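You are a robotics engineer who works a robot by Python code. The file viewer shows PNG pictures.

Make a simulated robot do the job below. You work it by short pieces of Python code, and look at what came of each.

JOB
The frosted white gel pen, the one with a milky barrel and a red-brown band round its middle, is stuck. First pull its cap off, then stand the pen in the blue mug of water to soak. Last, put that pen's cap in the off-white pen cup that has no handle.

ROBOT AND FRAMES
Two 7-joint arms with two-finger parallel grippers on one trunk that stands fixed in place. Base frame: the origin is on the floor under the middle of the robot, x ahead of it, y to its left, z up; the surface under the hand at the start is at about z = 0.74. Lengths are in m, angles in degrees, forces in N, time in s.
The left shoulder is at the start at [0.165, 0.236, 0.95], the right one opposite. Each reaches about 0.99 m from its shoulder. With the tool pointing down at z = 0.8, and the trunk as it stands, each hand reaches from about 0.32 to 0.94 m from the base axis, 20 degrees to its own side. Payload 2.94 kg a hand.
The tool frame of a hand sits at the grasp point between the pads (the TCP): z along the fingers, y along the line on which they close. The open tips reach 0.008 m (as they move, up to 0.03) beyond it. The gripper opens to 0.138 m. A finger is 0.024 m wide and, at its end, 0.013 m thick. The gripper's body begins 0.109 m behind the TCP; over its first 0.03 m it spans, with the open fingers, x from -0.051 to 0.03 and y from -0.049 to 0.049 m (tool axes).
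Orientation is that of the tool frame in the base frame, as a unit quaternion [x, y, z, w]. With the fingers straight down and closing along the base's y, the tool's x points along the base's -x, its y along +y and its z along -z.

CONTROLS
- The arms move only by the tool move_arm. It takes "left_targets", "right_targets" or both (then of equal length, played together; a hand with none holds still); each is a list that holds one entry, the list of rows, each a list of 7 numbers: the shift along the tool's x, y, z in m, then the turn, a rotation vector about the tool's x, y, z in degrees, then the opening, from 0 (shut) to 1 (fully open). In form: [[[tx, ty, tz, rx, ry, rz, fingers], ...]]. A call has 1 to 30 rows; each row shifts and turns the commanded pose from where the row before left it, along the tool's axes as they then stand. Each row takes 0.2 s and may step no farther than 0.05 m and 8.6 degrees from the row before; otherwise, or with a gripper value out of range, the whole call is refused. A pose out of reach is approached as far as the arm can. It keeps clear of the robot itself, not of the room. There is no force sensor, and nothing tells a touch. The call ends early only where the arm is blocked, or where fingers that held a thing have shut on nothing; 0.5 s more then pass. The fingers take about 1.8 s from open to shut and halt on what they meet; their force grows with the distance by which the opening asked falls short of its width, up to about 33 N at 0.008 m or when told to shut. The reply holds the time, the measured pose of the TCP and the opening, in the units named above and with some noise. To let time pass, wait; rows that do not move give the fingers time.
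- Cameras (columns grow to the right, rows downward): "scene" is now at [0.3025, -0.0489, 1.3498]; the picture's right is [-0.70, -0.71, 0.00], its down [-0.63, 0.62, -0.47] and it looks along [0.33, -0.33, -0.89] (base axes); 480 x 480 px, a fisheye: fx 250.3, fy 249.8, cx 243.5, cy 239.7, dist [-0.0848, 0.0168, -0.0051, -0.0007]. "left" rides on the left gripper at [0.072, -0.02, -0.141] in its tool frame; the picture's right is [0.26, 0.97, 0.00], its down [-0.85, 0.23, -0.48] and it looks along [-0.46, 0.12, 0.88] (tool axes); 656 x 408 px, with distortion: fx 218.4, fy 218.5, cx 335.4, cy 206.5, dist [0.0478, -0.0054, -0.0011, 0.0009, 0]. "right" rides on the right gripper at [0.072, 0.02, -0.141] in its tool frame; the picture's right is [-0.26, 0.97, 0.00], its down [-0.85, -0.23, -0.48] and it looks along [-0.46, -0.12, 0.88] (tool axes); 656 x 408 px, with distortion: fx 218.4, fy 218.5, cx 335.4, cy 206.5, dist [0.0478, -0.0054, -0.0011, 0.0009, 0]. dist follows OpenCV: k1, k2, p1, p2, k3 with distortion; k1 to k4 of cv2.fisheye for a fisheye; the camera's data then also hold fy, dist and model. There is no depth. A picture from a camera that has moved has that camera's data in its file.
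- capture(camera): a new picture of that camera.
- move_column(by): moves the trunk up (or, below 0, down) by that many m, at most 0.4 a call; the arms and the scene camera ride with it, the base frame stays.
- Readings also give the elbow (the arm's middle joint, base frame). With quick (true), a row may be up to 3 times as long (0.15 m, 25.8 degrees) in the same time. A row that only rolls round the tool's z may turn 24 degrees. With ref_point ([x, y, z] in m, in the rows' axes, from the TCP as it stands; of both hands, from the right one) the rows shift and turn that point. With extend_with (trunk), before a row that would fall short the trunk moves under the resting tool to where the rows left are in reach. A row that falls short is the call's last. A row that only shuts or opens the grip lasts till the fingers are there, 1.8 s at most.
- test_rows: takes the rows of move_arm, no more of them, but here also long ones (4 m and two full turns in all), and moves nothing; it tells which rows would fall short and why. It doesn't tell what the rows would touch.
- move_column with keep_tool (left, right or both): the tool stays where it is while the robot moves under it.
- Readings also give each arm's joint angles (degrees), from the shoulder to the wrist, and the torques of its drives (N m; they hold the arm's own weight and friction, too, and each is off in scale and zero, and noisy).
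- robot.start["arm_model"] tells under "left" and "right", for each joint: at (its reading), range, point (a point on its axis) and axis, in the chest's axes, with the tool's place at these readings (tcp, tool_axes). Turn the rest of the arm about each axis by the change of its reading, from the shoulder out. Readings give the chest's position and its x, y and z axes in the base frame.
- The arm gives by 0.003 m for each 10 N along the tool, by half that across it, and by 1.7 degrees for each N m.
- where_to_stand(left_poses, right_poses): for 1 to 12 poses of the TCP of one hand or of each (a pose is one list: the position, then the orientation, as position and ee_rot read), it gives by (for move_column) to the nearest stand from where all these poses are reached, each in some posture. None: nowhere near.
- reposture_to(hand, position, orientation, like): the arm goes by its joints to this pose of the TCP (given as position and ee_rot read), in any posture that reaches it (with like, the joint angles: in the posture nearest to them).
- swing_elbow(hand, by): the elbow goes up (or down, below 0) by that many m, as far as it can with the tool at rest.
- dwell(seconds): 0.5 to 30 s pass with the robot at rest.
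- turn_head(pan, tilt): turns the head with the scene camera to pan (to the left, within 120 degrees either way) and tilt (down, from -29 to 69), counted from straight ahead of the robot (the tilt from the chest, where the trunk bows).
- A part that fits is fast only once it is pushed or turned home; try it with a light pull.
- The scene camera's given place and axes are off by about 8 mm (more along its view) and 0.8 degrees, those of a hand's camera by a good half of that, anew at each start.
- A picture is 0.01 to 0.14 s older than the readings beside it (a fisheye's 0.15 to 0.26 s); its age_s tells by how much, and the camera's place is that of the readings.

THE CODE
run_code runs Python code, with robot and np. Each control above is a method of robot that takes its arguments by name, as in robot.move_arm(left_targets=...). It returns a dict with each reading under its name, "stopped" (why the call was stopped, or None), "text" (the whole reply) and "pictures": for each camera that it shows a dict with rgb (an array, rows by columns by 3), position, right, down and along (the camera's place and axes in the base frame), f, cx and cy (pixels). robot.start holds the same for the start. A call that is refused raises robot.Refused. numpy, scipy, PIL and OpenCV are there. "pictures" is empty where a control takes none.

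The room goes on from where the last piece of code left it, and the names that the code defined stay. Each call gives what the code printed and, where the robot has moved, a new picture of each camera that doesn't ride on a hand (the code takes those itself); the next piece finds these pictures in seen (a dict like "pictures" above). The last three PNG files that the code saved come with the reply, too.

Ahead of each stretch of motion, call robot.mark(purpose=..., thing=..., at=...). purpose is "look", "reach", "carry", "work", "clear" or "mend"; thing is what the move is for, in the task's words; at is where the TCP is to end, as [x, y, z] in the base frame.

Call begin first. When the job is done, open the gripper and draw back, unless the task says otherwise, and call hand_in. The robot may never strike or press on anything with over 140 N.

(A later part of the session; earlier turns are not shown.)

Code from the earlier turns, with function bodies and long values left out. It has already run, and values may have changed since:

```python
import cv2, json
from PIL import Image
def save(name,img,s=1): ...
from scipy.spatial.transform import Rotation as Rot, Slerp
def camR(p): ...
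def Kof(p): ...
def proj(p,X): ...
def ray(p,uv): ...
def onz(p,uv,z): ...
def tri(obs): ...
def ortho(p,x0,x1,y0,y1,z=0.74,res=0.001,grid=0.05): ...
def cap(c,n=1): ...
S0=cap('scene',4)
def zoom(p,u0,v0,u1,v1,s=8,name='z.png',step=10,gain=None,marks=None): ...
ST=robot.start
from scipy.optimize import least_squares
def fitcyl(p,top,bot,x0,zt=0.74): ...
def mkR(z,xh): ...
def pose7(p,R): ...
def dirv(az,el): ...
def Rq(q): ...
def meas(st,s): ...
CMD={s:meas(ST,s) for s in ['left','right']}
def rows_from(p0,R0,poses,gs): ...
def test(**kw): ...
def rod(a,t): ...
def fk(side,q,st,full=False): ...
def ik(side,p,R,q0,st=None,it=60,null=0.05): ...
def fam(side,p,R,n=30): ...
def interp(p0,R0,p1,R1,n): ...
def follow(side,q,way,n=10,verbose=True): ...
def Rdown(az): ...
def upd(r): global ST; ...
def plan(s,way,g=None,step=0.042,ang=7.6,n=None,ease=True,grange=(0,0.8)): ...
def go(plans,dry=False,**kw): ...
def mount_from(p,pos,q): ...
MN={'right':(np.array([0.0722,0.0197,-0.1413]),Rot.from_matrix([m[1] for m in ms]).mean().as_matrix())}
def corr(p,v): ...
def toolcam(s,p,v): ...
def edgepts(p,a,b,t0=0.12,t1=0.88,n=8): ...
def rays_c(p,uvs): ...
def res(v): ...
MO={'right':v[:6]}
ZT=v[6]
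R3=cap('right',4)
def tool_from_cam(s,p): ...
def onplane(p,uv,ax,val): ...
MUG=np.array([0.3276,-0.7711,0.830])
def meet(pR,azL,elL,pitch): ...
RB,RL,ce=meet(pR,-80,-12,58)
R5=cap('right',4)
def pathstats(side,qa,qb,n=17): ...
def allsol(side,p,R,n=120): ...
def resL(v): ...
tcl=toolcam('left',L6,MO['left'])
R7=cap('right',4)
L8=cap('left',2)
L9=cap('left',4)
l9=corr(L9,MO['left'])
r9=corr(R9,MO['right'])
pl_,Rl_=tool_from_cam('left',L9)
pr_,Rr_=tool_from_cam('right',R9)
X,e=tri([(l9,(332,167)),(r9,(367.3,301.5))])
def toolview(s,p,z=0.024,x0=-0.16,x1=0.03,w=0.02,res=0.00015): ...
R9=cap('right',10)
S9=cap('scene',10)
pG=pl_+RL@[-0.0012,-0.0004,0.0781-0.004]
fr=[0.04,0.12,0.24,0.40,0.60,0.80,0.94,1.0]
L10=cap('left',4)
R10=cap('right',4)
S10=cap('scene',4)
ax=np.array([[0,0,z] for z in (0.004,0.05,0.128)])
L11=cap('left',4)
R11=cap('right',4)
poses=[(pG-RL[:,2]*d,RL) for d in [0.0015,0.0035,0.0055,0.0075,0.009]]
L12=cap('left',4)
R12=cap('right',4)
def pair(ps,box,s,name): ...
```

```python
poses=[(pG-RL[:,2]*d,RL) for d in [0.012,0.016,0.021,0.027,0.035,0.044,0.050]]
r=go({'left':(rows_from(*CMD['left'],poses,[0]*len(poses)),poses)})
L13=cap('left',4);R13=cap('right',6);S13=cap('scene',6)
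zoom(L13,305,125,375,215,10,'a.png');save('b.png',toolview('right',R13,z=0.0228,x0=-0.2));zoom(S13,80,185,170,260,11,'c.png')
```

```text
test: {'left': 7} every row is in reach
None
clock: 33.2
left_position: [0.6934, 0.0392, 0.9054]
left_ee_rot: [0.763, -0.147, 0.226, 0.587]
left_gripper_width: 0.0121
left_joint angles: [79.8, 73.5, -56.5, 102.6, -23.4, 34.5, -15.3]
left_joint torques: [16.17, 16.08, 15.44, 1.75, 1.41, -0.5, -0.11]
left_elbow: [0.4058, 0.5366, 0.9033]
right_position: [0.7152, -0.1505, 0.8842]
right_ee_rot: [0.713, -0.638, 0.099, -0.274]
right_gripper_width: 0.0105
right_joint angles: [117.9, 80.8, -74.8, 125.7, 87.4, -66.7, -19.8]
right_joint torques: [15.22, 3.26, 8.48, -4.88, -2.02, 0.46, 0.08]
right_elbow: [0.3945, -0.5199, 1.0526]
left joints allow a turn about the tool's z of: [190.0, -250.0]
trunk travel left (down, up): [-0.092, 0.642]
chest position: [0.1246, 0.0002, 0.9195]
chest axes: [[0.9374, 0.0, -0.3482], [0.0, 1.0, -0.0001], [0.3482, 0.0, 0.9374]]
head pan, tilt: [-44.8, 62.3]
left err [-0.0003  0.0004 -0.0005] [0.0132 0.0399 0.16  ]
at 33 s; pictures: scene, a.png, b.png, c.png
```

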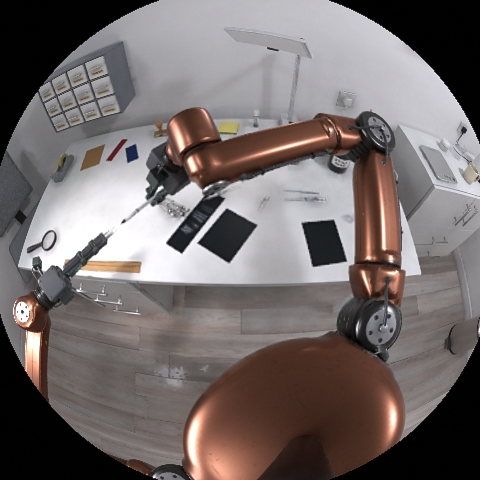

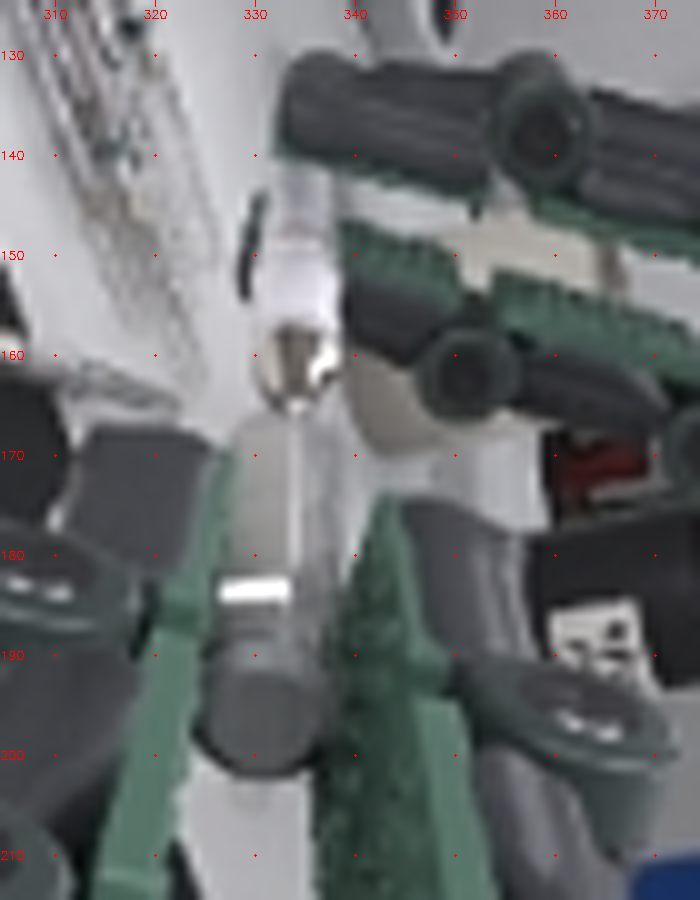

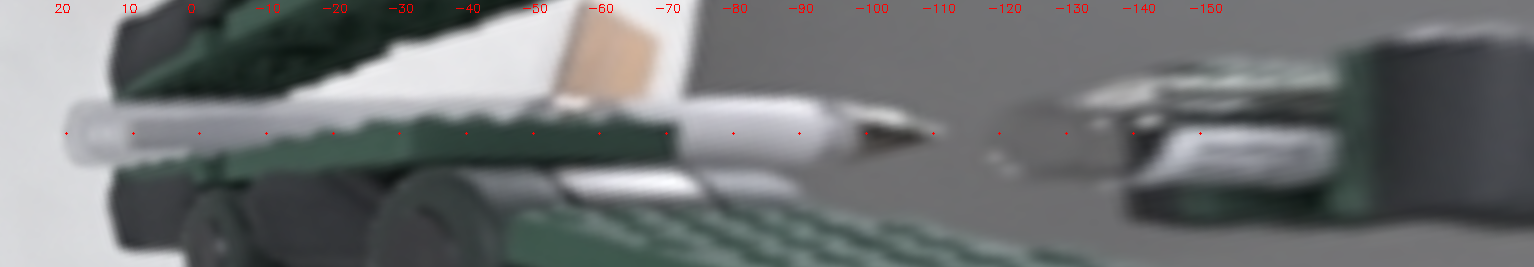

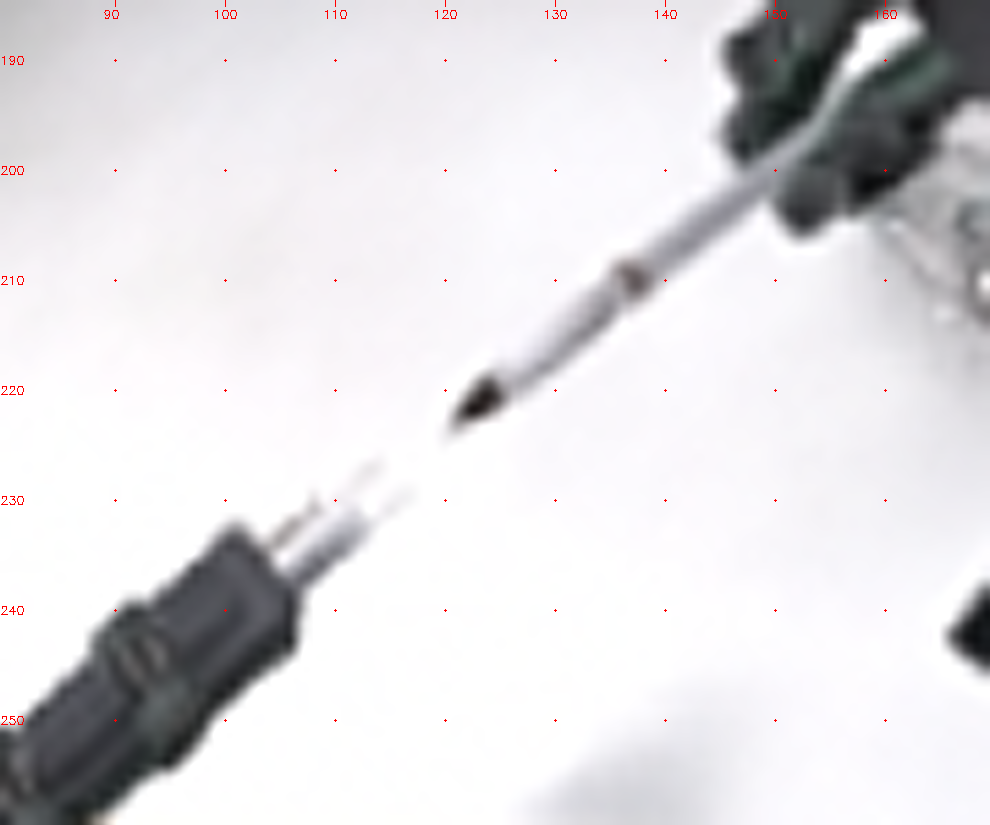

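```python
TIP=np.array([-0.112,0,0.023])
def slerp(Ra,Rb,t): return Ra@Rot.from_rotvec(Rot.from_matrix(Ra.T@Rb).as_rotvec()*t).as_matrix()
def mugway(az,al):
    RC=mkR(dirv(az,-al),[0,0,1])
    top=np.r_[MUG[:2],0.86]-RC@TIP; low=np.r_[MUG[:2],0.752]-dirv(az,0)*0.045*np.tan(np.radians(al))-RC@TIP
    return [([.70,-.21,.895],slerp(RB,RC,0.06)),([.53,-.54,.97],slerp(RB,RC,0.58)),(top,RC),(low,RC)]
qR=np.array(ST['right_joint angles'])
for az in [20,0,-20,-40]:
    for al in [15,25]:
        w=mugway(az,al);print(az,al,'turn',np.degrees(Rot.from_matrix(RB.T@w[-1][1]).magnitude()).round());test(right=w)
        if al==25: follow('right',qR,w)
```

```text
20 15 turn 112.0
right hand would fall short: row 3, 4 (row 3: joint 6, 7 at its end (1 is at the shoulder); short by 0.129 m and 20.0 degrees; another posture of the arm reaches the last pose; with extend_with the robot looks for a place from which the rows are in reach)
20 25 turn 109.0
right hand would fall short: row 3, 4 (row 3: joint 6, 7 at its end (1 is at the shoulder); short by 0.118 m and 19.0 degrees; another posture of the arm reaches the last pose; with extend_with the robot looks for a place from which the rows are in reach)
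   [108  88 -63 128  89 -70 -31] [ 0.35 -0.55  1.03] err 0.000 margin 16 turn 7
   [ 125  145  -77  128  114  -61 -138] [ 0.01 -0.57  0.98] err 0.000 margin 2 turn 57
   [ 170  147  -78   89  104 -112 -172] [ 0.08 -0.59  0.86] err 0.207 margin 0 turn 46
   [ 170  147  -85  101  103 -105 -172] [ 0.08 -0.59  0.86] err 0.236 margin 0 turn 0
0 15 turn 102.0
right hand would fall short: row 3, 4 (row 3: joint 7 at its end (1 is at the shoulder); short by 0.091 m and 13.0 degrees; another posture of the arm reaches the last pose; with extend_with the robot looks for a place from which the rows are in reach)
0 25 turn 98.0
right hand would fall short: row 3, 4 (row 3: joint 7 at its end (1 is at the shoulder); short by 0.079 m and 11.0 degrees; another posture of the arm reaches the last pose; with extend_with the robot looks for a place from which the rows are in reach)
   [109  88 -63 128  89 -71 -30] [ 0.36 -0.55  1.04] err 0.000 margin 16 turn 6
   [ 118  144  -71  134  103  -62 -119] [ 0.01 -0.57  1.01] err 0.000 margin 3 turn 51
   [ 170  147  -79  107   96  -99 -172] [ 0.08 -0.59  0.86] err 0.139 margin 0 turn 41
   [ 170  147  -85  125   96  -94 -172] [ 0.08 -0.59  0.86] err 0.284 margin 0 turn 0
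-20 15 turn 95.0
right hand would fall short: row 3, 4 (row 3: joint 7 at its end (1 is at the shoulder); short by 0.021 m and 3.0 degrees; another posture of the arm reaches the last pose; with extend_with the robot looks for a place from which the rows are in reach)
-20 25 turn 89.0
right hand would fall short: row 3, 4 (row 3: joint 2 at its end (1 is at the shoulder); short by 0.233 m and 29.0 degrees; another posture of the arm reaches the last pose; with extend_with the robot looks for a place from which the rows are in reach)
   [110  87 -64 128  89 -72 -29] [ 0.36 -0.55  1.04] err 0.000 margin 16 turn 5
   [ 111  141  -65  138   95  -67 -101] [ 0.02 -0.57  1.04] err 0.000 margin 5 turn 46
   [ 157  147  -82  127   87  -80 -172] [ 0.05 -0.59  0.89] err 0.240 margin 0 turn 37
   [ 124  147  -95  144  100  -48 -172] [-0.   -0.57  0.97] err 0.422 margin 0 turn 0
-40 15 turn 90.0
every row is in reach
-40 25 turn 83.0
right hand would fall short: row 3, 4 (row 3: joint 2 at its end (1 is at the shoulder); short by 0.194 m and 22.0 degrees; another posture of the arm reaches the last pose; with extend_with the robot looks for a place from which the rows are in reach)
   [111  87 -64 127  90 -73 -28] [ 0.36 -0.55  1.04] err 0.000 margin 17 turn 5
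   [104 136 -57 138  91 -77 -86] [ 0.05 -0.57  1.06] err 0.000 margin 6 turn 43
   [ 148  147  -88  140   65  -73 -154] [ 0.03 -0.58  0.91] err 0.302 margin 0 turn 35
   [  83  147 -120  144   16    6 -101] [-0.   -0.53  1.09] err 0.471 margin 0 turn 0
at 33 s; pictures: scene
```

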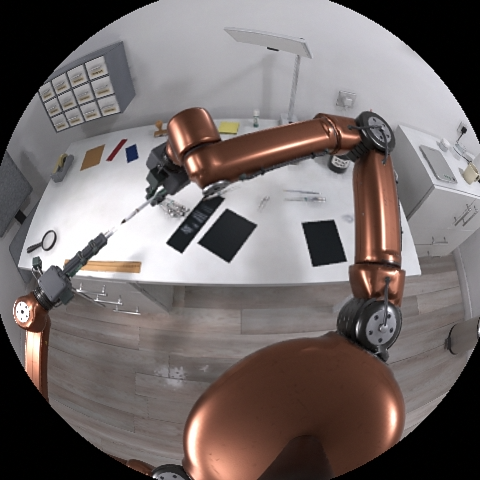

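```python
s0=S0
def tabledist(P_):
    P_=np.atleast_2d(P_); a=(0.635-(P_[:,0]-P_[:,1]))/1.414; b=(-0.57-(P_[:,0]+P_[:,1]))/1.414; h=P_[:,2]-ZT
    return np.sqrt(np.maximum(a,0)**2+np.maximum(b,0)**2+np.maximum(h,0)**2)
def armclear(side,q):
    p,R,pts,_=fk(side,q,ST,True); t=np.linspace(0,1,12)[:,None]
    return tabledist(np.r_[pts[1]+(pts[3]-pts[1])*t,pts[3]+(pts[5]-pts[3])*t]).min()
for az,al in [(-40,15),(-45,25),(-60,22)]:
    w=mugway(az,al)
    for nm,(p,R) in zip(['mid','top','low'],w[1:]):
        if nm=='top': continue
        o=[(q,el) for q,el in allsol('right',p,R,70) if q[5]<0 and q[1]<125 and q[0]<130]; o.sort(key=lambda a:a[0][0]); print(az,al,nm,p.round(3),'wrist',(p-0.257*R[:,2]).round(2))
        last=-999
        for q,el in o:
            if q[0]-last>9: print('   ',q.round().astype(int),el.round(2),'clear %.3f'%armclear('right',q)); last=q[0]
```

```text
Traceback (most recent call last):
  File "code33", line 13, in <module>
    o=[(q,el) for q,el in allsol('right',p,R,70) if q[5]<0 and q[1]<125 and q[0]<130]; o.sort(key=lambda a:a[0][0]); print(az,al,nm,p.round(3),'wrist',(p-0.257*R[:,2]).round(2))
                                                                                                                                    ^^^^^^^
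AttributeError: 'list' object has no attribute 'round'. Did you mean: 'count'?
at 33 s; pictures: none, as the robot has not moved
```

```python
for az,al in [(-40,15),(-45,25),(-60,22)]:
    w=mugway(az,al)
    for nm,(p,R) in zip(['mid','top','low'],w[1:]):
        p=np.array(p)
        o=[(q,el) for q,el in allsol('right',p,R,90) if q[5]<0 and q[1]<125 and q[0]<130]; o.sort(key=lambda a:a[0][0]); print(az,al,nm,p.round(3),'wrist',(p-0.257*R[:,2]).round(2))
        last=-999
        for q,el in o:
            if q[0]-last>12: print('   ',q.round().astype(int),el.round(2),'clear %.3f'%armclear('right',q)); last=q[0]
```

```text
-40 15 mid [ 0.53 -0.54  0.97] wrist [ 0.37 -0.44  1.14]
    [-66  87 111 139  77 -81 -79] [ 0.06 -0.6   1.04] clear 0.257
    [-43  89  95 138  76 -90 -81] [ 0.09 -0.61  0.99] clear 0.230
    [-21  89  79 138  75 -98 -83] [ 0.12 -0.62  0.95] clear 0.202
    [   7   85   59  139   72 -110  -86] [ 0.17 -0.62  0.9 ] clear 0.163
    [ 115   14   61  122  -67 -115  146] [ 0.54 -0.2   0.97] clear 0.219
    [ 128    9   72  122  -75 -100  140] [ 0.52 -0.15  1.05] clear 0.254
-40 15 top [ 0.333 -0.775  0.974] wrist [ 0.14 -0.62  1.04]
    [ -66   43   83  134   44  -31 -122] [-0.17 -0.47  0.97] clear 0.268
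    [ -46   43   87  135   54  -50 -140] [-0.14 -0.5   0.86] clear 0.207
    [ -14   46   90  135   55  -79 -158] [-0.01 -0.54  0.73] clear 0.067
    [   9   49   91  134   49  -99 -171] [ 0.12 -0.55  0.69] clear 0.000
-40 15 low [ 0.324 -0.768  0.866] wrist [ 0.13 -0.61  0.93]
    [ -60   38   62  134   16  -25 -110] [-0.18 -0.45  0.91] clear 0.189
    [ -42   33   69  138   39  -41 -141] [-0.16 -0.45  0.79] clear 0.149
    [ -29   31   74  139   45  -53 -153] [-0.12 -0.45  0.73] clear 0.116
    [  -2   29   84  139   48  -78 -172] [ 0.02 -0.46  0.63] clear 0.037
    [ 21  32  92 139  44 -98 172] [ 0.17 -0.47  0.61] clear 0.000
-45 25 mid [ 0.53 -0.54  0.97] wrist [ 0.39 -0.45  1.16]
    [-66  90 114 134  84 -86 -80] [ 0.08 -0.6   1.04] clear 0.256
    [-43  92  97 133  83 -95 -81] [ 0.11 -0.61  1.  ] clear 0.232
    [  13   88   55  134   79 -114  -84] [ 0.19 -0.62  0.92] clear 0.176
    [ 116   15   61  117  -72 -115  149] [ 0.54 -0.2   0.98] clear 0.225
-45 25 top [ 0.346 -0.79   0.971] wrist [ 0.18 -0.63  1.08]
    [ -66   51   90  131   58  -48 -127] [-0.14 -0.5   0.98] clear 0.268
    [ -42   53   90  131   59  -69 -139] [-0.09 -0.54  0.87] clear 0.188
    [ -23   54   89  130   55  -85 -148] [-0.02 -0.56  0.79] clear 0.089
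    [  12   57   85  129   43 -109 -166] [ 0.14 -0.58  0.73] clear 0.000
    [ 126   53   77  113  -51 -102   92] [ 0.46 -0.42  1.08] clear 0.247
-45 25 low [ 0.331 -0.775  0.863] wrist [ 0.17 -0.61  0.97]
    [ -66   45   69  136   32  -37 -112] [-0.16 -0.48  0.96] clear 0.231
    [  -2   38   81  138   43  -91 -164] [ 0.04 -0.5   0.66] clear 0.022
    [  10   38   83  137   39 -100 -172] [ 0.11 -0.5   0.64] clear 0.000
    [  29   39   86  136   30 -113  172] [ 0.23 -0.5   0.64] clear 0.000
    [ 104   53   92  123  -34 -112   92] [ 0.48 -0.45  0.96] clear 0.204
-60 22 mid [ 0.53 -0.54  0.97] wrist [ 0.41 -0.43  1.17]
    [-66  96 115 133  82 -96 -71] [ 0.12 -0.6   1.05] clear 0.254
    [ 109   14   55  116  -72 -115  160] [ 0.55 -0.2   0.94] clear 0.198
-60 22 top [ 0.338 -0.789  0.972] wrist [ 0.22 -0.58  1.07]
    [ -66   54   87  136   40  -63 -105] [-0.12 -0.52  0.99] clear 0.268
    [ -42   56   84  136   40  -79 -121] [-0.08 -0.55  0.88] clear 0.183
    [ -25   56   82  135   38  -90 -131] [-0.02 -0.57  0.81] clear 0.094
    [ -10   56   79  135   34  -99 -141] [ 0.04 -0.58  0.76] clear 0.027
    [   2   56   77  134   29 -105 -150] [ 0.1  -0.58  0.73] clear 0.000
    [  85   48   72  124  -28 -110  131] [ 0.47 -0.46  0.86] clear 0.127
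    [  98   47   73  122  -36 -104  120] [ 0.5  -0.43  0.92] clear 0.187
    [115  45  76 121 -46 -93 106] [ 0.51 -0.39  1.02] clear 0.228
-60 22 low [ 0.329 -0.773  0.864] wrist [ 0.21 -0.57  0.96]
    [-66  51  65 139  16 -57 -91] [-0.14 -0.51  0.97] clear 0.223
    [ -46   47   65  141   22  -67 -110] [-0.13 -0.51  0.86] clear 0.174
    [ -29   43   66  141   24  -78 -126] [-0.08 -0.51  0.76] clear 0.108
    [ -10   39   68  141   22  -88 -142] [ 0.   -0.51  0.68] clear 0.042
    [  22   35   73  140   12 -103 -172] [ 0.19 -0.48  0.62] clear 0.000
    [  56   35   80  136   -6 -109  151] [ 0.39 -0.44  0.68] clear 0.000
    [  75   37   85  134  -18 -107  130] [ 0.47 -0.42  0.77] clear 0.035
    [ 98  41  90 131 -30 -99 106] [ 0.51 -0.4   0.91] clear 0.169
    [110  43  92 130 -35 -93  95] [ 0.51 -0.39  0.98] clear 0.214
    [127  47  94 129 -40 -84  80] [ 0.49 -0.39  1.08] clear 0.223
at 33 s; pictures: none, as the robot has not moved
```

```python
def Rz(d): return Rot.from_rotvec([0,0,np.radians(d)]).as_matrix()
def probe(way,nstep=18,dd=-4):
    p,R=way[-1]; w=way+[(p,R@Rz(dd*(i+1))) for i in range(nstep)]
    rows=rows_from(*CMD['right'],[(np.array(p,float),R) for p,R in w],[0]*len(w))
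    print('   ',len(way),robot.test_rows(right_targets=[rows])['text'][:190])
for az,al in [(-40,15),(-50,15),(-60,15),(-60,22),(-75,20),(-90,22),(-110,25),(-125,25)]:
    w=mugway(az,al);print(az,al);probe(w[:3]);probe(w)
```

```text
-40 15
    3 right hand would fall short: row 17, 18, 19, 20, 21 (row 17: joint 1, 7 at its end (1 is at the shoulder); short by 0.001 m and 4.0 degrees; another posture of the arm reaches the last pose;
    4 every row is in reach
-50 15
    3 right hand would fall short: row 3, 4, 5, 6, 7, 8, 9, 10, 11, 12, 13, 14, 15, 16, 17, 18, 19, 20, 21 (row 3: joint 2, 4 at its end (1 is at the shoulder); short by 0.271 m and 33.0 degrees; 
    4 right hand would fall short: row 3, 4, 5, 6, 7, 8, 9, 10, 11, 12, 13, 14, 15, 16, 17, 18, 19, 20, 21, 22 (row 3: joint 2, 4 at its end (1 is at the shoulder); short by 0.271 m and 33.0 degre
-60 15
    3 right hand would fall short: row 3, 4, 5, 6, 7, 8, 9, 10, 11, 12, 13, 14, 15, 16, 17, 18, 19, 20, 21 (row 3: joint 2, 4 at its end (1 is at the shoulder); short by 0.252 m and 31.0 degrees; 
    4 right hand would fall short: row 3, 4, 5, 6, 7, 8, 9, 10, 11, 12, 13, 14, 15, 16, 17, 18, 19, 20, 21, 22 (row 3: joint 2, 4 at its end (1 is at the shoulder); short by 0.252 m and 31.0 degre
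-60 22
    3 right hand would fall short: row 3, 4, 5, 6, 7, 8, 9, 10, 11, 12, 13, 14, 15, 16, 17, 18, 19, 20, 21 (row 3: joint 2, 4 at its end (1 is at the shoulder); short by 0.151 m and 17.0 degrees; 
    4 right hand would fall short: row 3, 4, 5, 6, 7, 8, 9, 10, 11, 12, 13, 14, 15, 16, 17, 18, 19, 20, 21, 22 (row 3: joint 2, 4 at its end (1 is at the shoulder); short by 0.151 m and 17.0 degre
-75 20
    3 right hand would fall short: row 3, 4, 5, 6, 7, 8, 9, 10, 11, 12, 13, 14, 15, 16, 17, 18, 19, 20, 21 (row 3: joint 2, 4 at its end (1 is at the shoulder); short by 0.1 m and 11.0 degrees; an
    4 right hand would fall short: row 3, 4, 5, 6, 7, 8, 9, 10, 11, 12, 13, 14, 15, 16, 17, 18, 19, 20, 21, 22 (row 3: joint 2, 4 at its end (1 is at the shoulder); short by 0.1 m and 11.0 degrees
-90 22
    3 right hand would fall short: row 3, 4, 5, 6, 7, 8, 9, 10, 11, 12, 13, 14, 15, 16, 17, 18, 19, 20, 21 (row 3: joint 2 at its end (1 is at the shoulder); short by 0.024 m and 3.0 degrees; anot
    4 right hand would fall short: row 3, 4, 5, 6, 7, 8, 9, 10, 11, 12, 13, 14, 15, 16, 17, 18, 19, 20, 21, 22 (row 3: joint 2 at its end (1 is at the shoulder); short by 0.024 m and 3.0 degrees; 
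-110 25
    3 right hand would fall short: row 2, 3, 4, 5, 6, 7, 8, 9, 10, 11, 12, 13, 14, 15, 16, 17, 18, 19, 20, 21 (row 2: joint 1, 6 at its end (1 is at the shoulder); short by 0.04 m and 5.0 degrees;
    4 right hand would fall short: row 2, 3, 4, 5, 6, 7, 8, 9, 10, 11, 12, 13, 14, 15, 16, 17, 18, 19, 20, 21, 22 (row 2: joint 1, 6 at its end (1 is at the shoulder); short by 0.04 m and 5.0 degr
-125 25
    3 right hand would fall short: row 2, 3, 4, 5, 6, 7, 8, 9, 10, 11, 12, 13, 14, 15, 16, 17, 18, 19, 20, 21 (row 2: joint 1, 6 at its end (1 is at the shoulder); short by 0.047 m and 7.0 degrees
    4 right hand would fall short: row 2, 3, 4, 5, 6, 7, 8, 9, 10, 11, 12, 13, 14, 15, 16, 17, 18, 19, 20, 21, 22 (row 2: joint 1, 6 at its end (1 is at the shoulder); short by 0.047 m and 7.0 deg
at 33 s; pictures: scene
```

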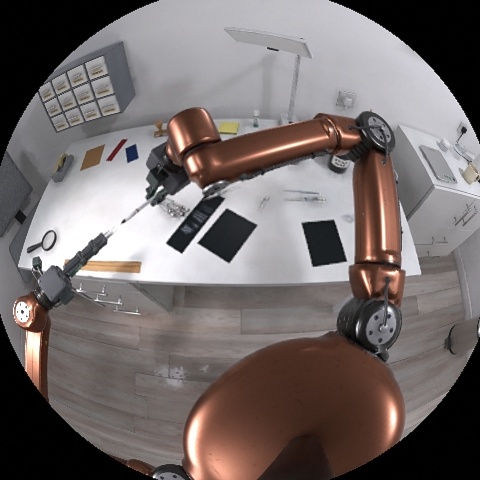

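```python
cands={}
for az,al,mz,f in [(-40,15,.96,.6),(-40,20,.95,.68),(-45,20,.95,.7),(-45,22,.945,.75)]:
    RC=mkR(dirv(az,-al),[0,0,1]); top=np.r_[MUG[:2],0.858]-RC@TIP
    RM=mkR(dirv(-35,-12),[0,0,1])
    w=[([.695,-.215,.895],slerp(RB,RM,0.09)),([.52,-.545,mz],slerp(RB,RM,f)),(top,RC)]
    pl=plan('right',w); cands[(az,al)]=pl; print(az,al); go({'right':pl},dry=True)
for p,R in cands[(-45,20)][1]: print(p.round(3),'tip',(p+R@TIP).round(3),'wrist',(p-0.257*R[:,2]).round(2),'d %.3f'%np.linalg.norm(p-0.257*R[:,2]-[.165,-.236,.948]))
```

```text
-40 15
test: {'right': 19} every row is in reach
-40 20
test: {'right': 19} right hand would fall short: row 10, 11, 12, 13, 14, 15, 16, 17, 18, 19 (row 10: joint 4 at its end (1 is at the shoulder); short by 0.029 m and 4.0 degrees; another posture of the arm reaches the last pose; with extend_with the robot looks for a place from which the rows are in reach)
-45 20
test: {'right': 19} right hand would fall short: row 10, 11, 12, 13, 14, 15, 16, 17, 18, 19 (row 10: joint 4 at its end (1 is at the shoulder); short by 0.04 m and 6.0 degrees; another posture of the arm reaches the last pose; with extend_with the robot looks for a place from which the rows are in reach)
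-45 22
test: {'right': 19} right hand would fall short: row 9, 10, 11, 12, 13, 14, 15, 16, 17, 18, 19 (row 9: joint 4 at its end (1 is at the shoulder); short by 0.032 m and 5.0 degrees; another posture of the arm reaches the last pose; with extend_with the robot looks for a place from which the rows are in reach)
[ 0.708 -0.174  0.889] tip [ 0.7   -0.06   0.887] wrist [ 0.58 -0.23  1.1 ] d 0.443
[ 0.696 -0.212  0.895] tip [ 0.686 -0.099  0.883] wrist [ 0.56 -0.25  1.11] d 0.431
[ 0.681 -0.25   0.901] tip [ 0.669 -0.138  0.879] wrist [ 0.54 -0.27  1.12] d 0.417
[ 0.665 -0.287  0.907] tip [ 0.652 -0.179  0.873] wrist [ 0.52 -0.29  1.12] d 0.401
[ 0.648 -0.324  0.914] tip [ 0.634 -0.22   0.868] wrist [ 0.5  -0.31  1.12] d 0.383
[ 0.629 -0.361  0.921] tip [ 0.614 -0.263  0.863] wrist [ 0.47 -0.33  1.12] d 0.364
[ 0.609 -0.397  0.927] tip [ 0.595 -0.307  0.858] wrist [ 0.45 -0.34  1.12] d 0.345
[ 0.589 -0.432  0.933] tip [ 0.575 -0.351  0.854] wrist [ 0.42 -0.36  1.11] d 0.327
[ 0.568 -0.468  0.939] tip [ 0.555 -0.395  0.852] wrist [ 0.39 -0.38  1.11] d 0.312
[ 0.547 -0.503  0.945] tip [ 0.534 -0.44   0.85 ] wrist [ 0.37 -0.4   1.1 ] d 0.300
[ 0.525 -0.537  0.949] tip [ 0.514 -0.483  0.849] wrist [ 0.34 -0.42  1.09] d 0.295
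[ 0.503 -0.571  0.953] tip [ 0.493 -0.524  0.849] wrist [ 0.32 -0.45  1.08] d 0.295
[ 0.48  -0.605  0.957] tip [ 0.47  -0.565  0.85 ] wrist [ 0.3  -0.47  1.08] d 0.301
[ 0.456 -0.638  0.96 ] tip [ 0.446 -0.604  0.851] wrist [ 0.27 -0.5   1.08] d 0.312
[ 0.432 -0.671  0.963] tip [ 0.421 -0.642  0.853] wrist [ 0.25 -0.52  1.07] d 0.326
[ 0.406 -0.703  0.966] tip [ 0.395 -0.679  0.855] wrist [ 0.23 -0.55  1.07] d 0.342
[ 0.38  -0.736  0.968] tip [ 0.369 -0.716  0.856] wrist [ 0.21 -0.57  1.07] d 0.361
[ 0.353 -0.767  0.97 ] tip [ 0.341 -0.753  0.857] wrist [ 0.18 -0.6   1.06] d 0.381
[ 0.339 -0.783  0.971] tip [ 0.328 -0.771  0.858] wrist [ 0.17 -0.61  1.06] d 0.392
at 33 s; pictures: scene
```

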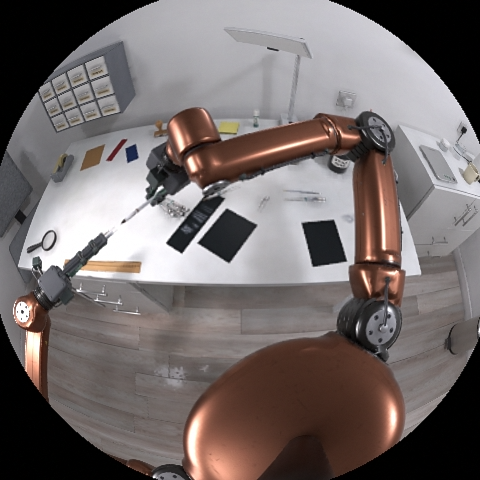

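```python
pl=cands[(-40,15)]
for p,R in pl[1][9:]: print(p.round(3),'tip',(p+R@TIP).round(3),'wrist',(p-0.257*R[:,2]).round(2),'cam',(p+R@MN['right'][0]).round(2))
robot.mark(purpose='carry',thing='frosted white gel pen to the blue mug',at=[0.33,-0.773,0.863])
r=go({'right':(pl[0][:14],pl[1][:14])})
R14=cap('right',4);save('a.png',R14['rgb'],2)
go({'right':(pl[0][14:],pl[1][14:])},dry=True)
```

```text
[ 0.548 -0.501  0.955] tip [ 0.534 -0.424  0.872] wrist [ 0.38 -0.42  1.13] cam [ 0.46 -0.52  1.09]
[ 0.526 -0.536  0.959] tip [ 0.513 -0.466  0.87 ] wrist [ 0.35 -0.44  1.12] cam [ 0.44 -0.55  1.09]
[ 0.504 -0.569  0.962] tip [ 0.491 -0.507  0.867] wrist [ 0.33 -0.46  1.12] cam [ 0.41 -0.57  1.09]
[ 0.48  -0.602  0.964] tip [ 0.469 -0.548  0.864] wrist [ 0.3  -0.49  1.11] cam [ 0.39 -0.59  1.09]
[ 0.456 -0.635  0.967] tip [ 0.445 -0.589  0.862] wrist [ 0.27 -0.51  1.1 ] cam [ 0.36 -0.62  1.09]
[ 0.43  -0.667  0.969] tip [ 0.42  -0.63   0.861] wrist [ 0.25 -0.53  1.09] cam [ 0.33 -0.64  1.09]
[ 0.403 -0.698  0.97 ] tip [ 0.395 -0.671  0.86 ] wrist [ 0.22 -0.55  1.07] cam [ 0.3  -0.66  1.09]
[ 0.376 -0.73   0.971] tip [ 0.368 -0.711  0.859] wrist [ 0.19 -0.58  1.06] cam [ 0.27 -0.68  1.09]
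[ 0.347 -0.76   0.972] tip [ 0.341 -0.751  0.858] wrist [ 0.16 -0.6   1.05] cam [ 0.25 -0.7   1.08]
[ 0.333 -0.775  0.972] tip [ 0.328 -0.771  0.858] wrist [ 0.14 -0.62  1.04] cam [ 0.23 -0.71  1.08]
test: {'right': 14} every row is in reach
None
clock: 38.2
left_position: [0.6933, 0.0394, 0.9051]
left_ee_rot: [0.763, -0.148, 0.226, 0.587]
left_gripper_width: 0.0121
left_joint angles: [79.7, 73.5, -56.6, 102.6, -23.2, 34.5, -15.6]
left_joint torques: [16.18, 14.6, 15.06, 1.51, 1.45, -0.65, -0.14]
left_elbow: [0.4066, 0.5324, 0.9069]
right_position: [0.4548, -0.6358, 0.9665]
right_ee_rot: [0.782, -0.373, 0.492, 0.082]
right_gripper_width: 0.0105
right_joint angles: [-12.5, 66.9, 77.6, 143.6, 59.0, -98.5, -115.0]
right_joint torques: [-2.67, 11.3, 5.15, -1.38, -1.87, 0.78, 0.11]
right_elbow: [0.0629, -0.6033, 0.8229]
right joints allow a turn about the tool's z of: [290.0, -60.0]
trunk travel left (down, up): [-0.092, 0.642]
chest position: [0.1255, 0.0007, 0.9205]
chest axes: [[0.9378, 0.0, -0.3473], [0.0, 1.0, 0.0001], [0.3473, 0.0, 0.9378]]
head pan, tilt: [-44.8, 62.3]
right err [-0.0007 -0.001  -0.0002] [-0.2355  0.012  -0.2583]
test: {'right': 5} every row is in reach
at 38 s; pictures: scene, a.png
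```

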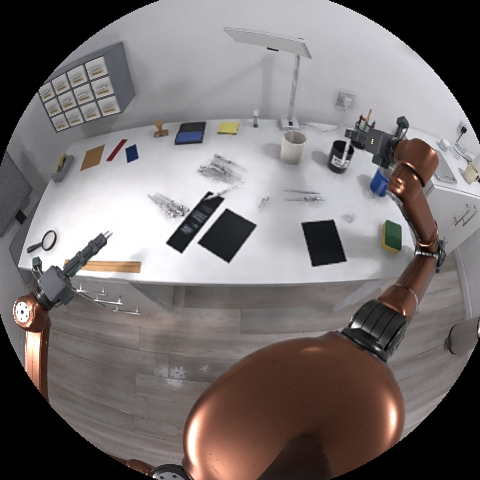

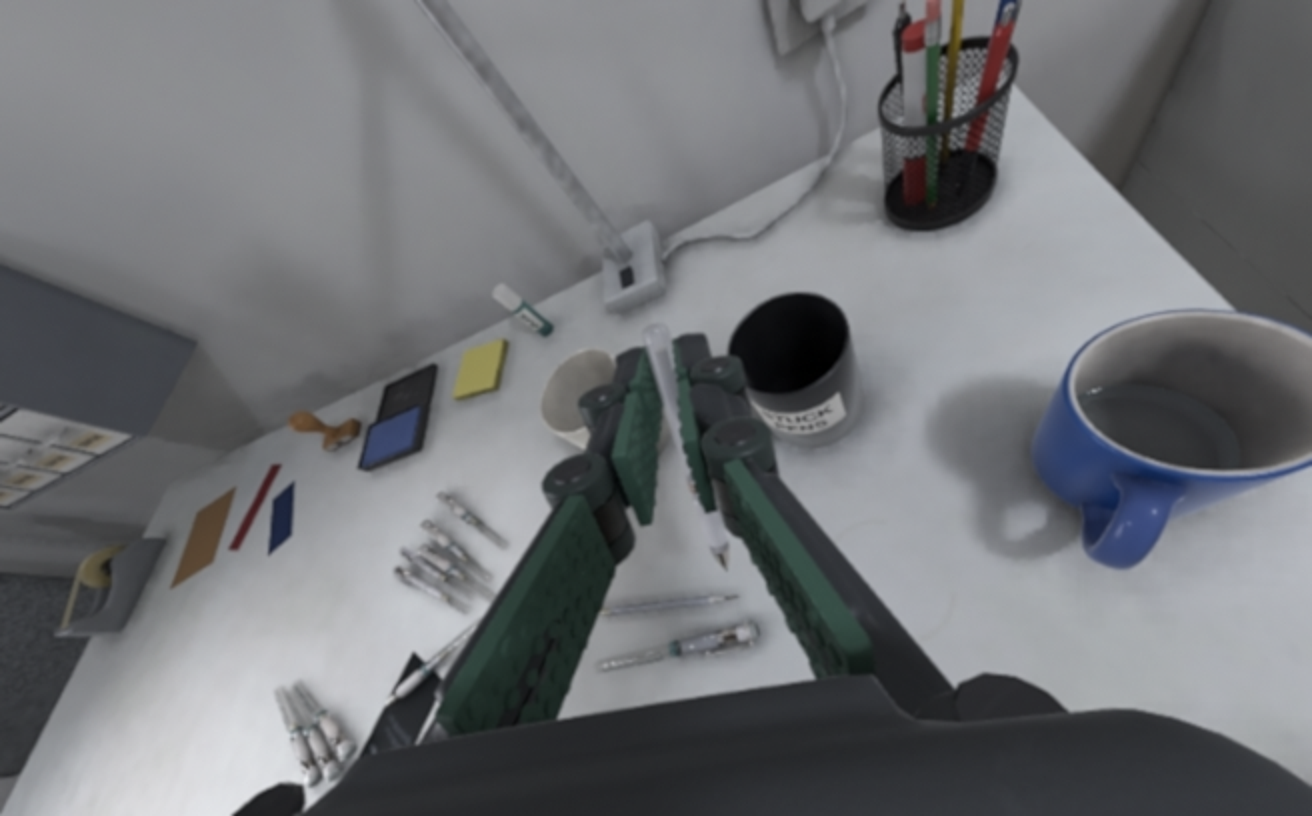

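```python
robot.mark(purpose='carry',thing='frosted white gel pen to the blue mug',at=[0.33,-0.773,0.863])
r=robot.swing_elbow(hand='right',by=0.16);upd(r)
R15=cap('right',4);print(tool_from_cam('right',R15)[0],CMD['right'][0])
r15=corr(R15,MO['right'])
def circ(c,rad,n=36): a=np.linspace(0,2*np.pi,n,endpoint=False); return np.array(c)+rad*np.stack([np.cos(a),np.sin(a),0*a],1)
zoom(R15,500,140,656,295,7,'a.png',marks=np.r_[proj(r15,circ(MUG,0.0391)),proj(r15,circ([MUG[0],MUG[1],ZT],0.037))])
go({'right':(pl[0][14:],pl[1][14:])},dry=True)
```

```text
None
clock: 40.2
left_position: [0.6935, 0.0389, 0.905]
left_ee_rot: [0.763, -0.148, 0.226, 0.587]
left_gripper_width: 0.0121
left_joint angles: [79.8, 73.5, -56.6, 102.6, -23.2, 34.5, -15.4]
left_joint torques: [16.74, 15.28, 14.98, 0.6, 1.25, -0.54, -0.03]
left_elbow: [0.4078, 0.5342, 0.905]
right_position: [0.4566, -0.636, 0.9665]
right_ee_rot: [0.782, -0.374, 0.492, 0.081]
right_gripper_width: 0.0105
right_joint angles: [-58.8, 65.3, 95.7, 143.8, 61.1, -67.1, -100.5]
right_joint torques: [-5.9, 3.41, 7.29, -3.8, -2.28, 0.52, -0.05]
right_elbow: [-0.0611, -0.5662, 0.9759]
trunk travel left (down, up): [-0.092, 0.642]
chest position: [0.1258, -0.0007, 0.9196]
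chest axes: [[0.9374, 0.0002, -0.3483], [-0.0001, 1.0, 0.0003], [0.3483, -0.0002, 0.9374]]
head pan, tilt: [-44.8, 62.3]
[ 0.4559 -0.6371  0.9677] [ 0.4555 -0.6348  0.9667]
test: {'right': 5} every row is in reach
at 40 s; pictures: scene, a.png
```

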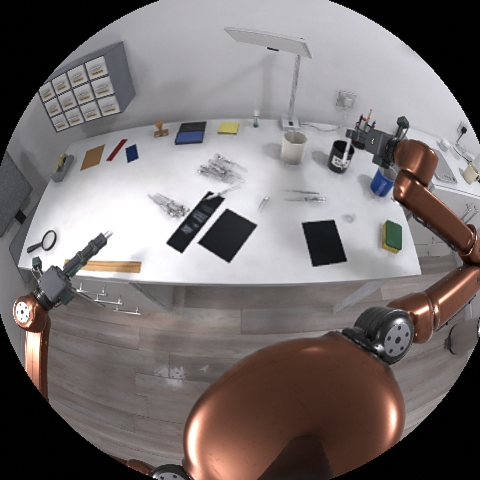

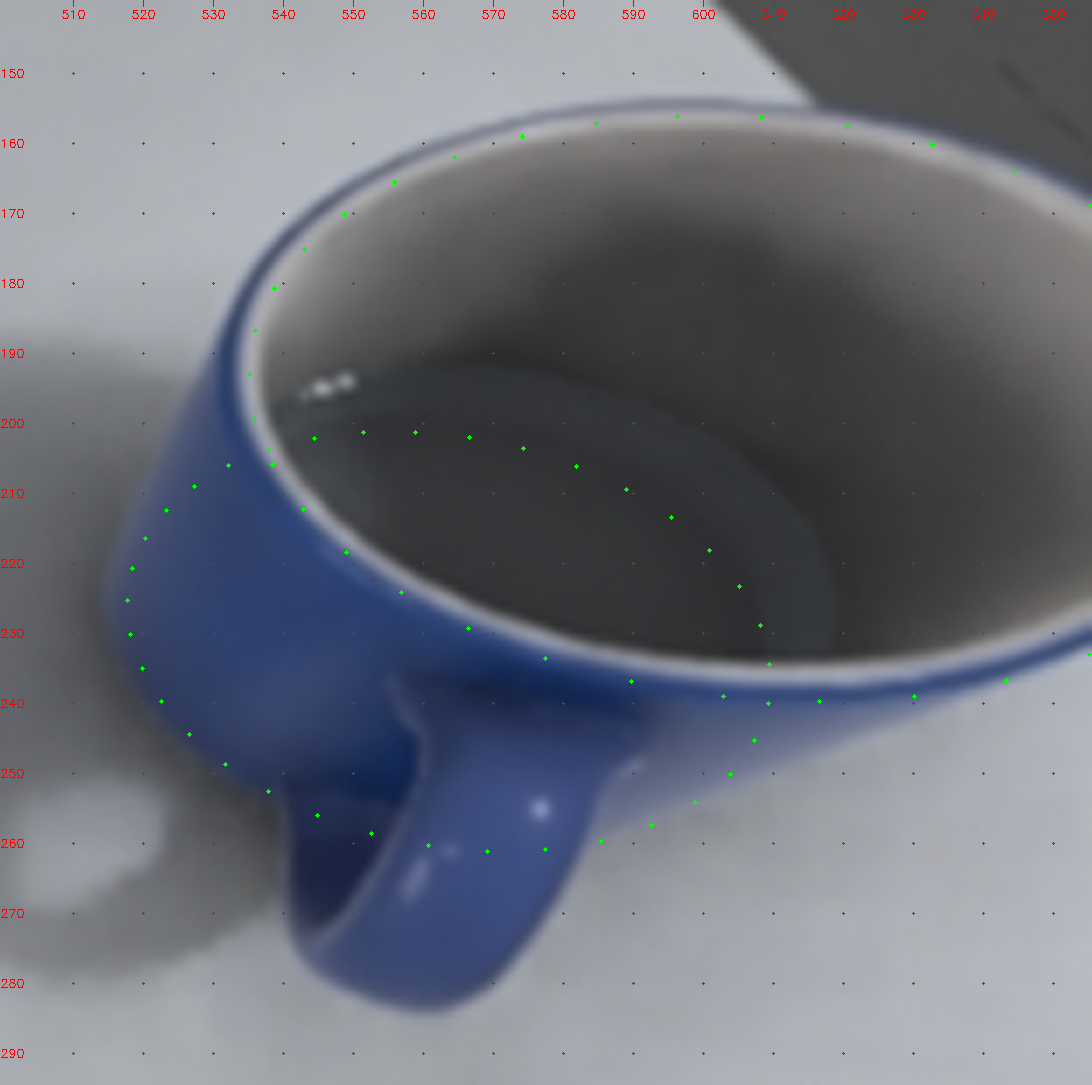

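```python
mf,e=fitcyl(r15,[(531.3,189),(545,168.5),(570,156.3),(597,153.3),(630,157.5),(655,166.3),(655,232),(610,239.5),(570,232),(545,216.5)],[(515,226),(522,240),(535,250)],[.33,-.77,.83,.04],ZT);print(mf,e)
for z in (0.755,0.765,0.775): print(z,[round(np.hypot(*(onz(r15,u,z)[:2]-mf[:2])),4) for u in [(565,191.5),(595,199),(612,213),(619,228)]])
print('inner r',[round(np.hypot(*(onz(r15,u,mf[2])[:2]-mf[:2])),4) for u in [(537.5,190),(600,158),(610,234)]])
MUG=np.r_[(mf[:2]*2+MUG[:2])/3,0.831];print(MUG)
RC=mkR(dirv(-40,-18),[0,0,1]); top=np.r_[MUG[:2],0.852]-RC@TIP
r=go({'right':plan('right',[(top,RC)])})
R16=cap('right',4);r16=corr(R16,MO['right']);print(tool_from_cam('right',R16)[0],top)
zoom(R16,290,225,440,345,8,'a.png',marks=np.r_[proj(r16,circ(MUG,0.04)),proj(r16,top+RC@TIP)])
S16=cap('scene',4);zoom(S16,350,130,450,220,9,'b.png')
```

```text
[ 0.3289 -0.7741  0.8266  0.0411] 0.0006063393420074545
0.755 [np.float64(0.0384), np.float64(0.038), np.float64(0.037), np.float64(0.0376)]
0.765 [np.float64(0.0332), np.float64(0.032), np.float64(0.0319), np.float64(0.0342)]
0.775 [np.float64(0.0283), np.float64(0.026), np.float64(0.0272), np.float64(0.0314)]
inner r [np.float64(0.0366), np.float64(0.0361), np.float64(0.0367)]
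[ 0.3285 -0.7731  0.831 ]
test: {'right': 6} every row is in reach
None
clock: 42.0
left_position: [0.6934, 0.0388, 0.9049]
left_ee_rot: [0.763, -0.148, 0.226, 0.587]
left_gripper_width: 0.0121
left_joint angles: [79.8, 73.5, -56.6, 102.6, -23.2, 34.5, -15.4]
left_joint torques: [16.53, 15.19, 14.88, 1.84, 1.41, -0.59, -0.13]
left_elbow: [0.4078, 0.5342, 0.905]
right_position: [0.3372, -0.7821, 0.9656]
right_ee_rot: [0.76, -0.276, 0.553, 0.201]
right_gripper_width: 0.0105
right_joint angles: [-45.1, 44.8, 87.3, 133.9, 57.0, -53.8, -142.3]
right_joint torques: [-10.23, 7.11, 7.69, 0.74, -1.99, 0.92, 0.07]
right_elbow: [-0.1329, -0.5075, 0.8565]
right joints allow a turn about the tool's z of: [350.0, -40.0]
trunk travel left (down, up): [-0.092, 0.642]
chest position: [0.1257, -0.0006, 0.9197]
chest axes: [[0.9374, 0.0001, -0.3482], [-0.0001, 1.0, 0.0002], [0.3482, -0.0002, 0.9374]]
head pan, tilt: [-44.8, 62.3]
right err [-0.001  -0.0008 -0.    ] [-0.0676 -0.0571  0.0712]
[ 0.3371 -0.7806  0.9646] [ 0.3382 -0.7813  0.9656]
at 42 s; pictures: scene, a.png, b.png
```

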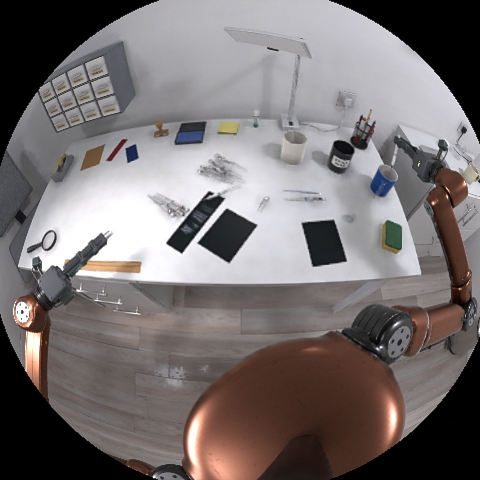

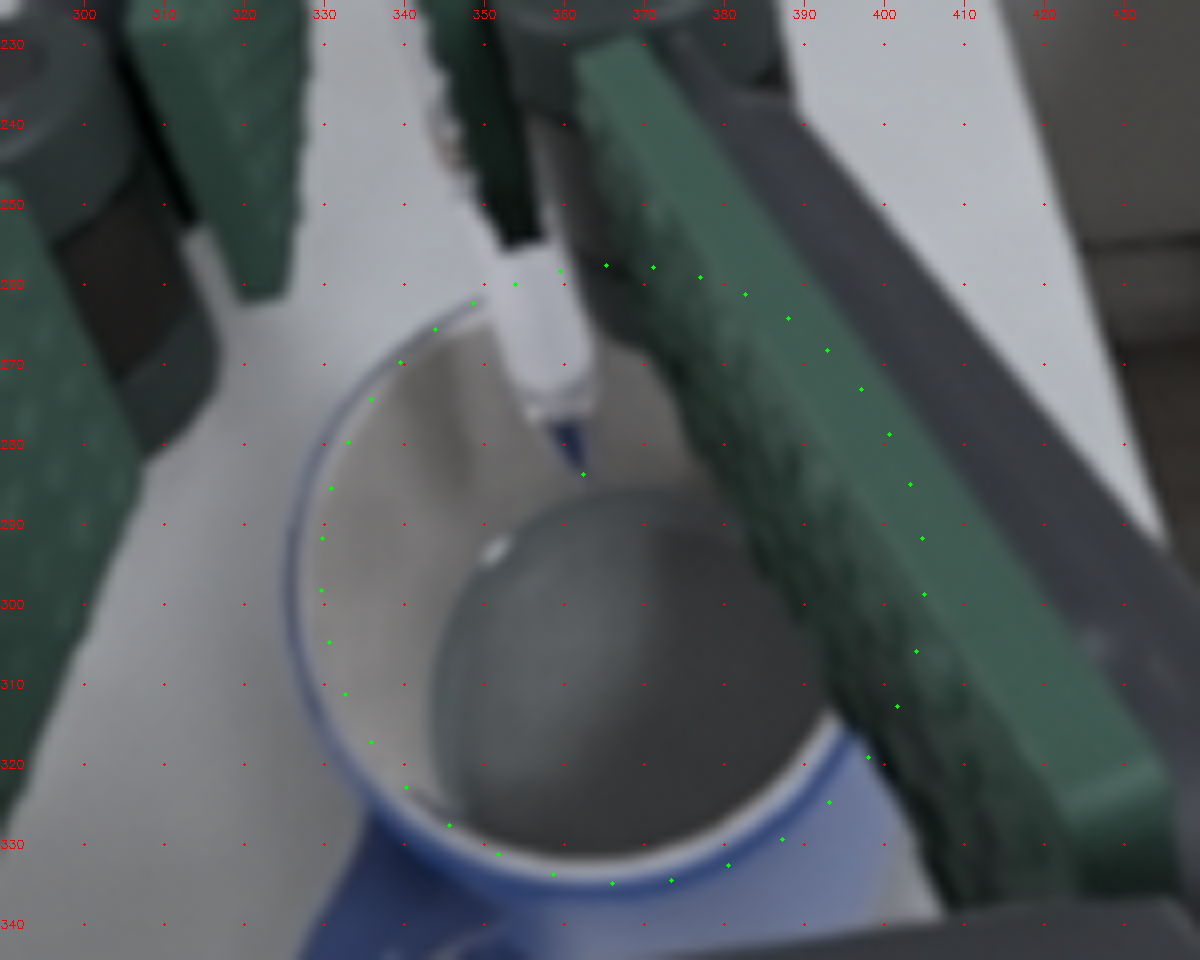

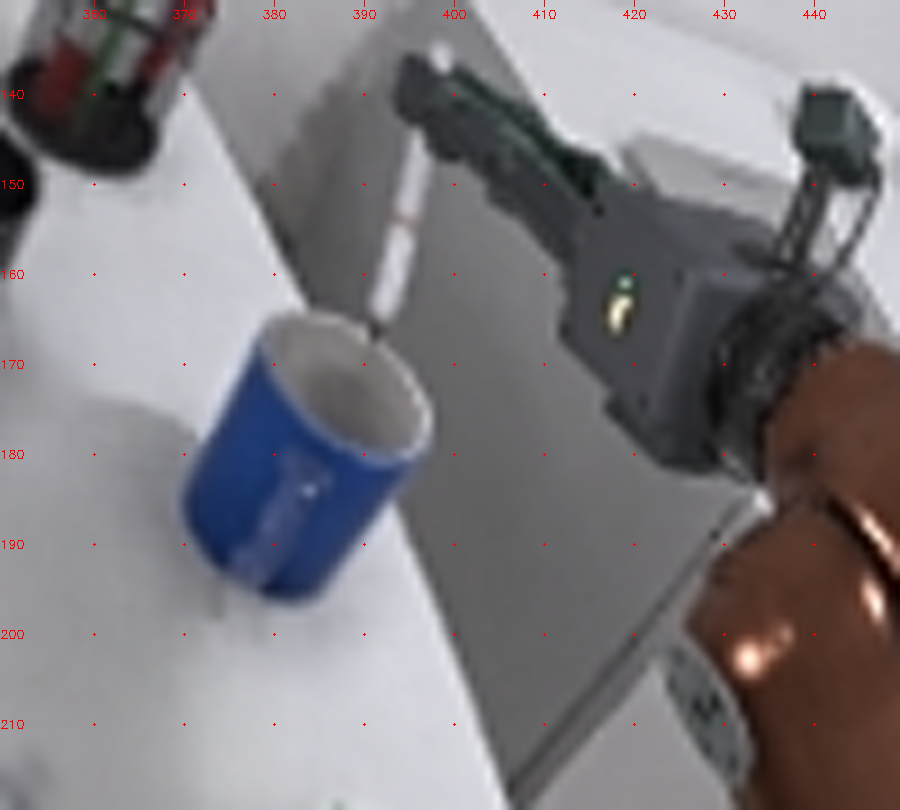

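```python
rim={'16':(r16,[(324.5,297),(330,276.5),(340,266),(348,261.5),(330,318),(350,334.3),(364,336.7),(382,332.3),(395,319)]),
     '15':(r15,[(531.3,189),(545,168.5),(570,156.3),(597,153.3),(630,157.5),(655,166.3),(655,232),(610,239.5),(570,232),(545,216.5)])}
f=lambda v:[np.hypot(*(onz(p,u,v[2])[:2]-v[:2]))-v[3] for p,us in rim.values() for u in us]
s_=least_squares(f,[.33,-.77,.83,.04]);print(s_.x,np.abs(s_.fun).max())
s2=least_squares(lambda v:[np.hypot(*(onz(r16,u,0.831)[:2]-v[:2]))-v[2] for u in rim['16'][1]],[.33,-.77,.04]);print(s2.x)
assert s_.x[2]<0.837
MUG=np.r_[s2.x[:2],0.831]
RD=mkR(dirv(-40,-22),[0,0,1]); low=np.r_[MUG[:2],0.7505]-0.019*dirv(-40,0)-RD@TIP
robot.mark(purpose='carry',thing='frosted white gel pen into the blue mug',at=low.tolist())
r=go({'right':plan('right',[(low,RD)],n=8)})
R17=cap('right',4);r17=corr(R17,MO['right']);pr_,Rr_=tool_from_cam('right',R17);print(pr_,low,'tip',pr_+Rr_@TIP,armclear('right',ST['right_joint angles']))
zoom(R17,265,145,425,335,5,'a.png')
S17=cap('scene',4);zoom(S17,350,140,450,230,9,'b.png')
```

```text
[ 0.3299 -0.7684  0.8359  0.0398] 0.0007314180695919548
[ 0.3315 -0.7691  0.0408]
test: {'right': 8} every row is in reach
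None
clock: 44.1
left_position: [0.6934, 0.039, 0.9053]
left_ee_rot: [0.763, -0.148, 0.226, 0.587]
left_gripper_width: 0.0121
left_joint angles: [80.2, 73.8, -56.6, 102.8, -23.3, 34.4, -15.2]
left_joint torques: [15.82, 14.77, 15.52, 1.75, 1.4, -0.57, -0.08]
left_elbow: [0.4092, 0.535, 0.905]
right_position: [0.3316, -0.7701, 0.8637]
right_ee_rot: [0.778, -0.287, 0.525, 0.191]
right_gripper_width: 0.0105
right_joint angles: [-40.3, 37.5, 74.4, 137.4, 48.4, -52.1, -143.8]
right_joint torques: [-10.73, 8.04, 8.25, 2.98, -1.83, 0.93, 0.09]
right_elbow: [-0.1392, -0.4792, 0.8079]
right joints allow a turn about the tool's z of: [360.0, -60.0]
trunk travel left (down, up): [-0.092, 0.642]
chest position: [0.1265, 0.0005, 0.9185]
chest axes: [[0.9364, 0.0, -0.351], [0.0, 1.0, 0.0001], [0.351, -0.0001, 0.9364]]
head pan, tilt: [-44.8, 62.3]
right err [-0.0012  0.      0.0007] [ 0.2231 -0.1047 -0.337 ]
[ 0.3317 -0.7699  0.8632] [ 0.3328 -0.7701  0.863 ] tip [ 0.3162 -0.7561  0.7507] 0.15504164604556506
at 44 s; pictures: scene, a.png, b.png
```

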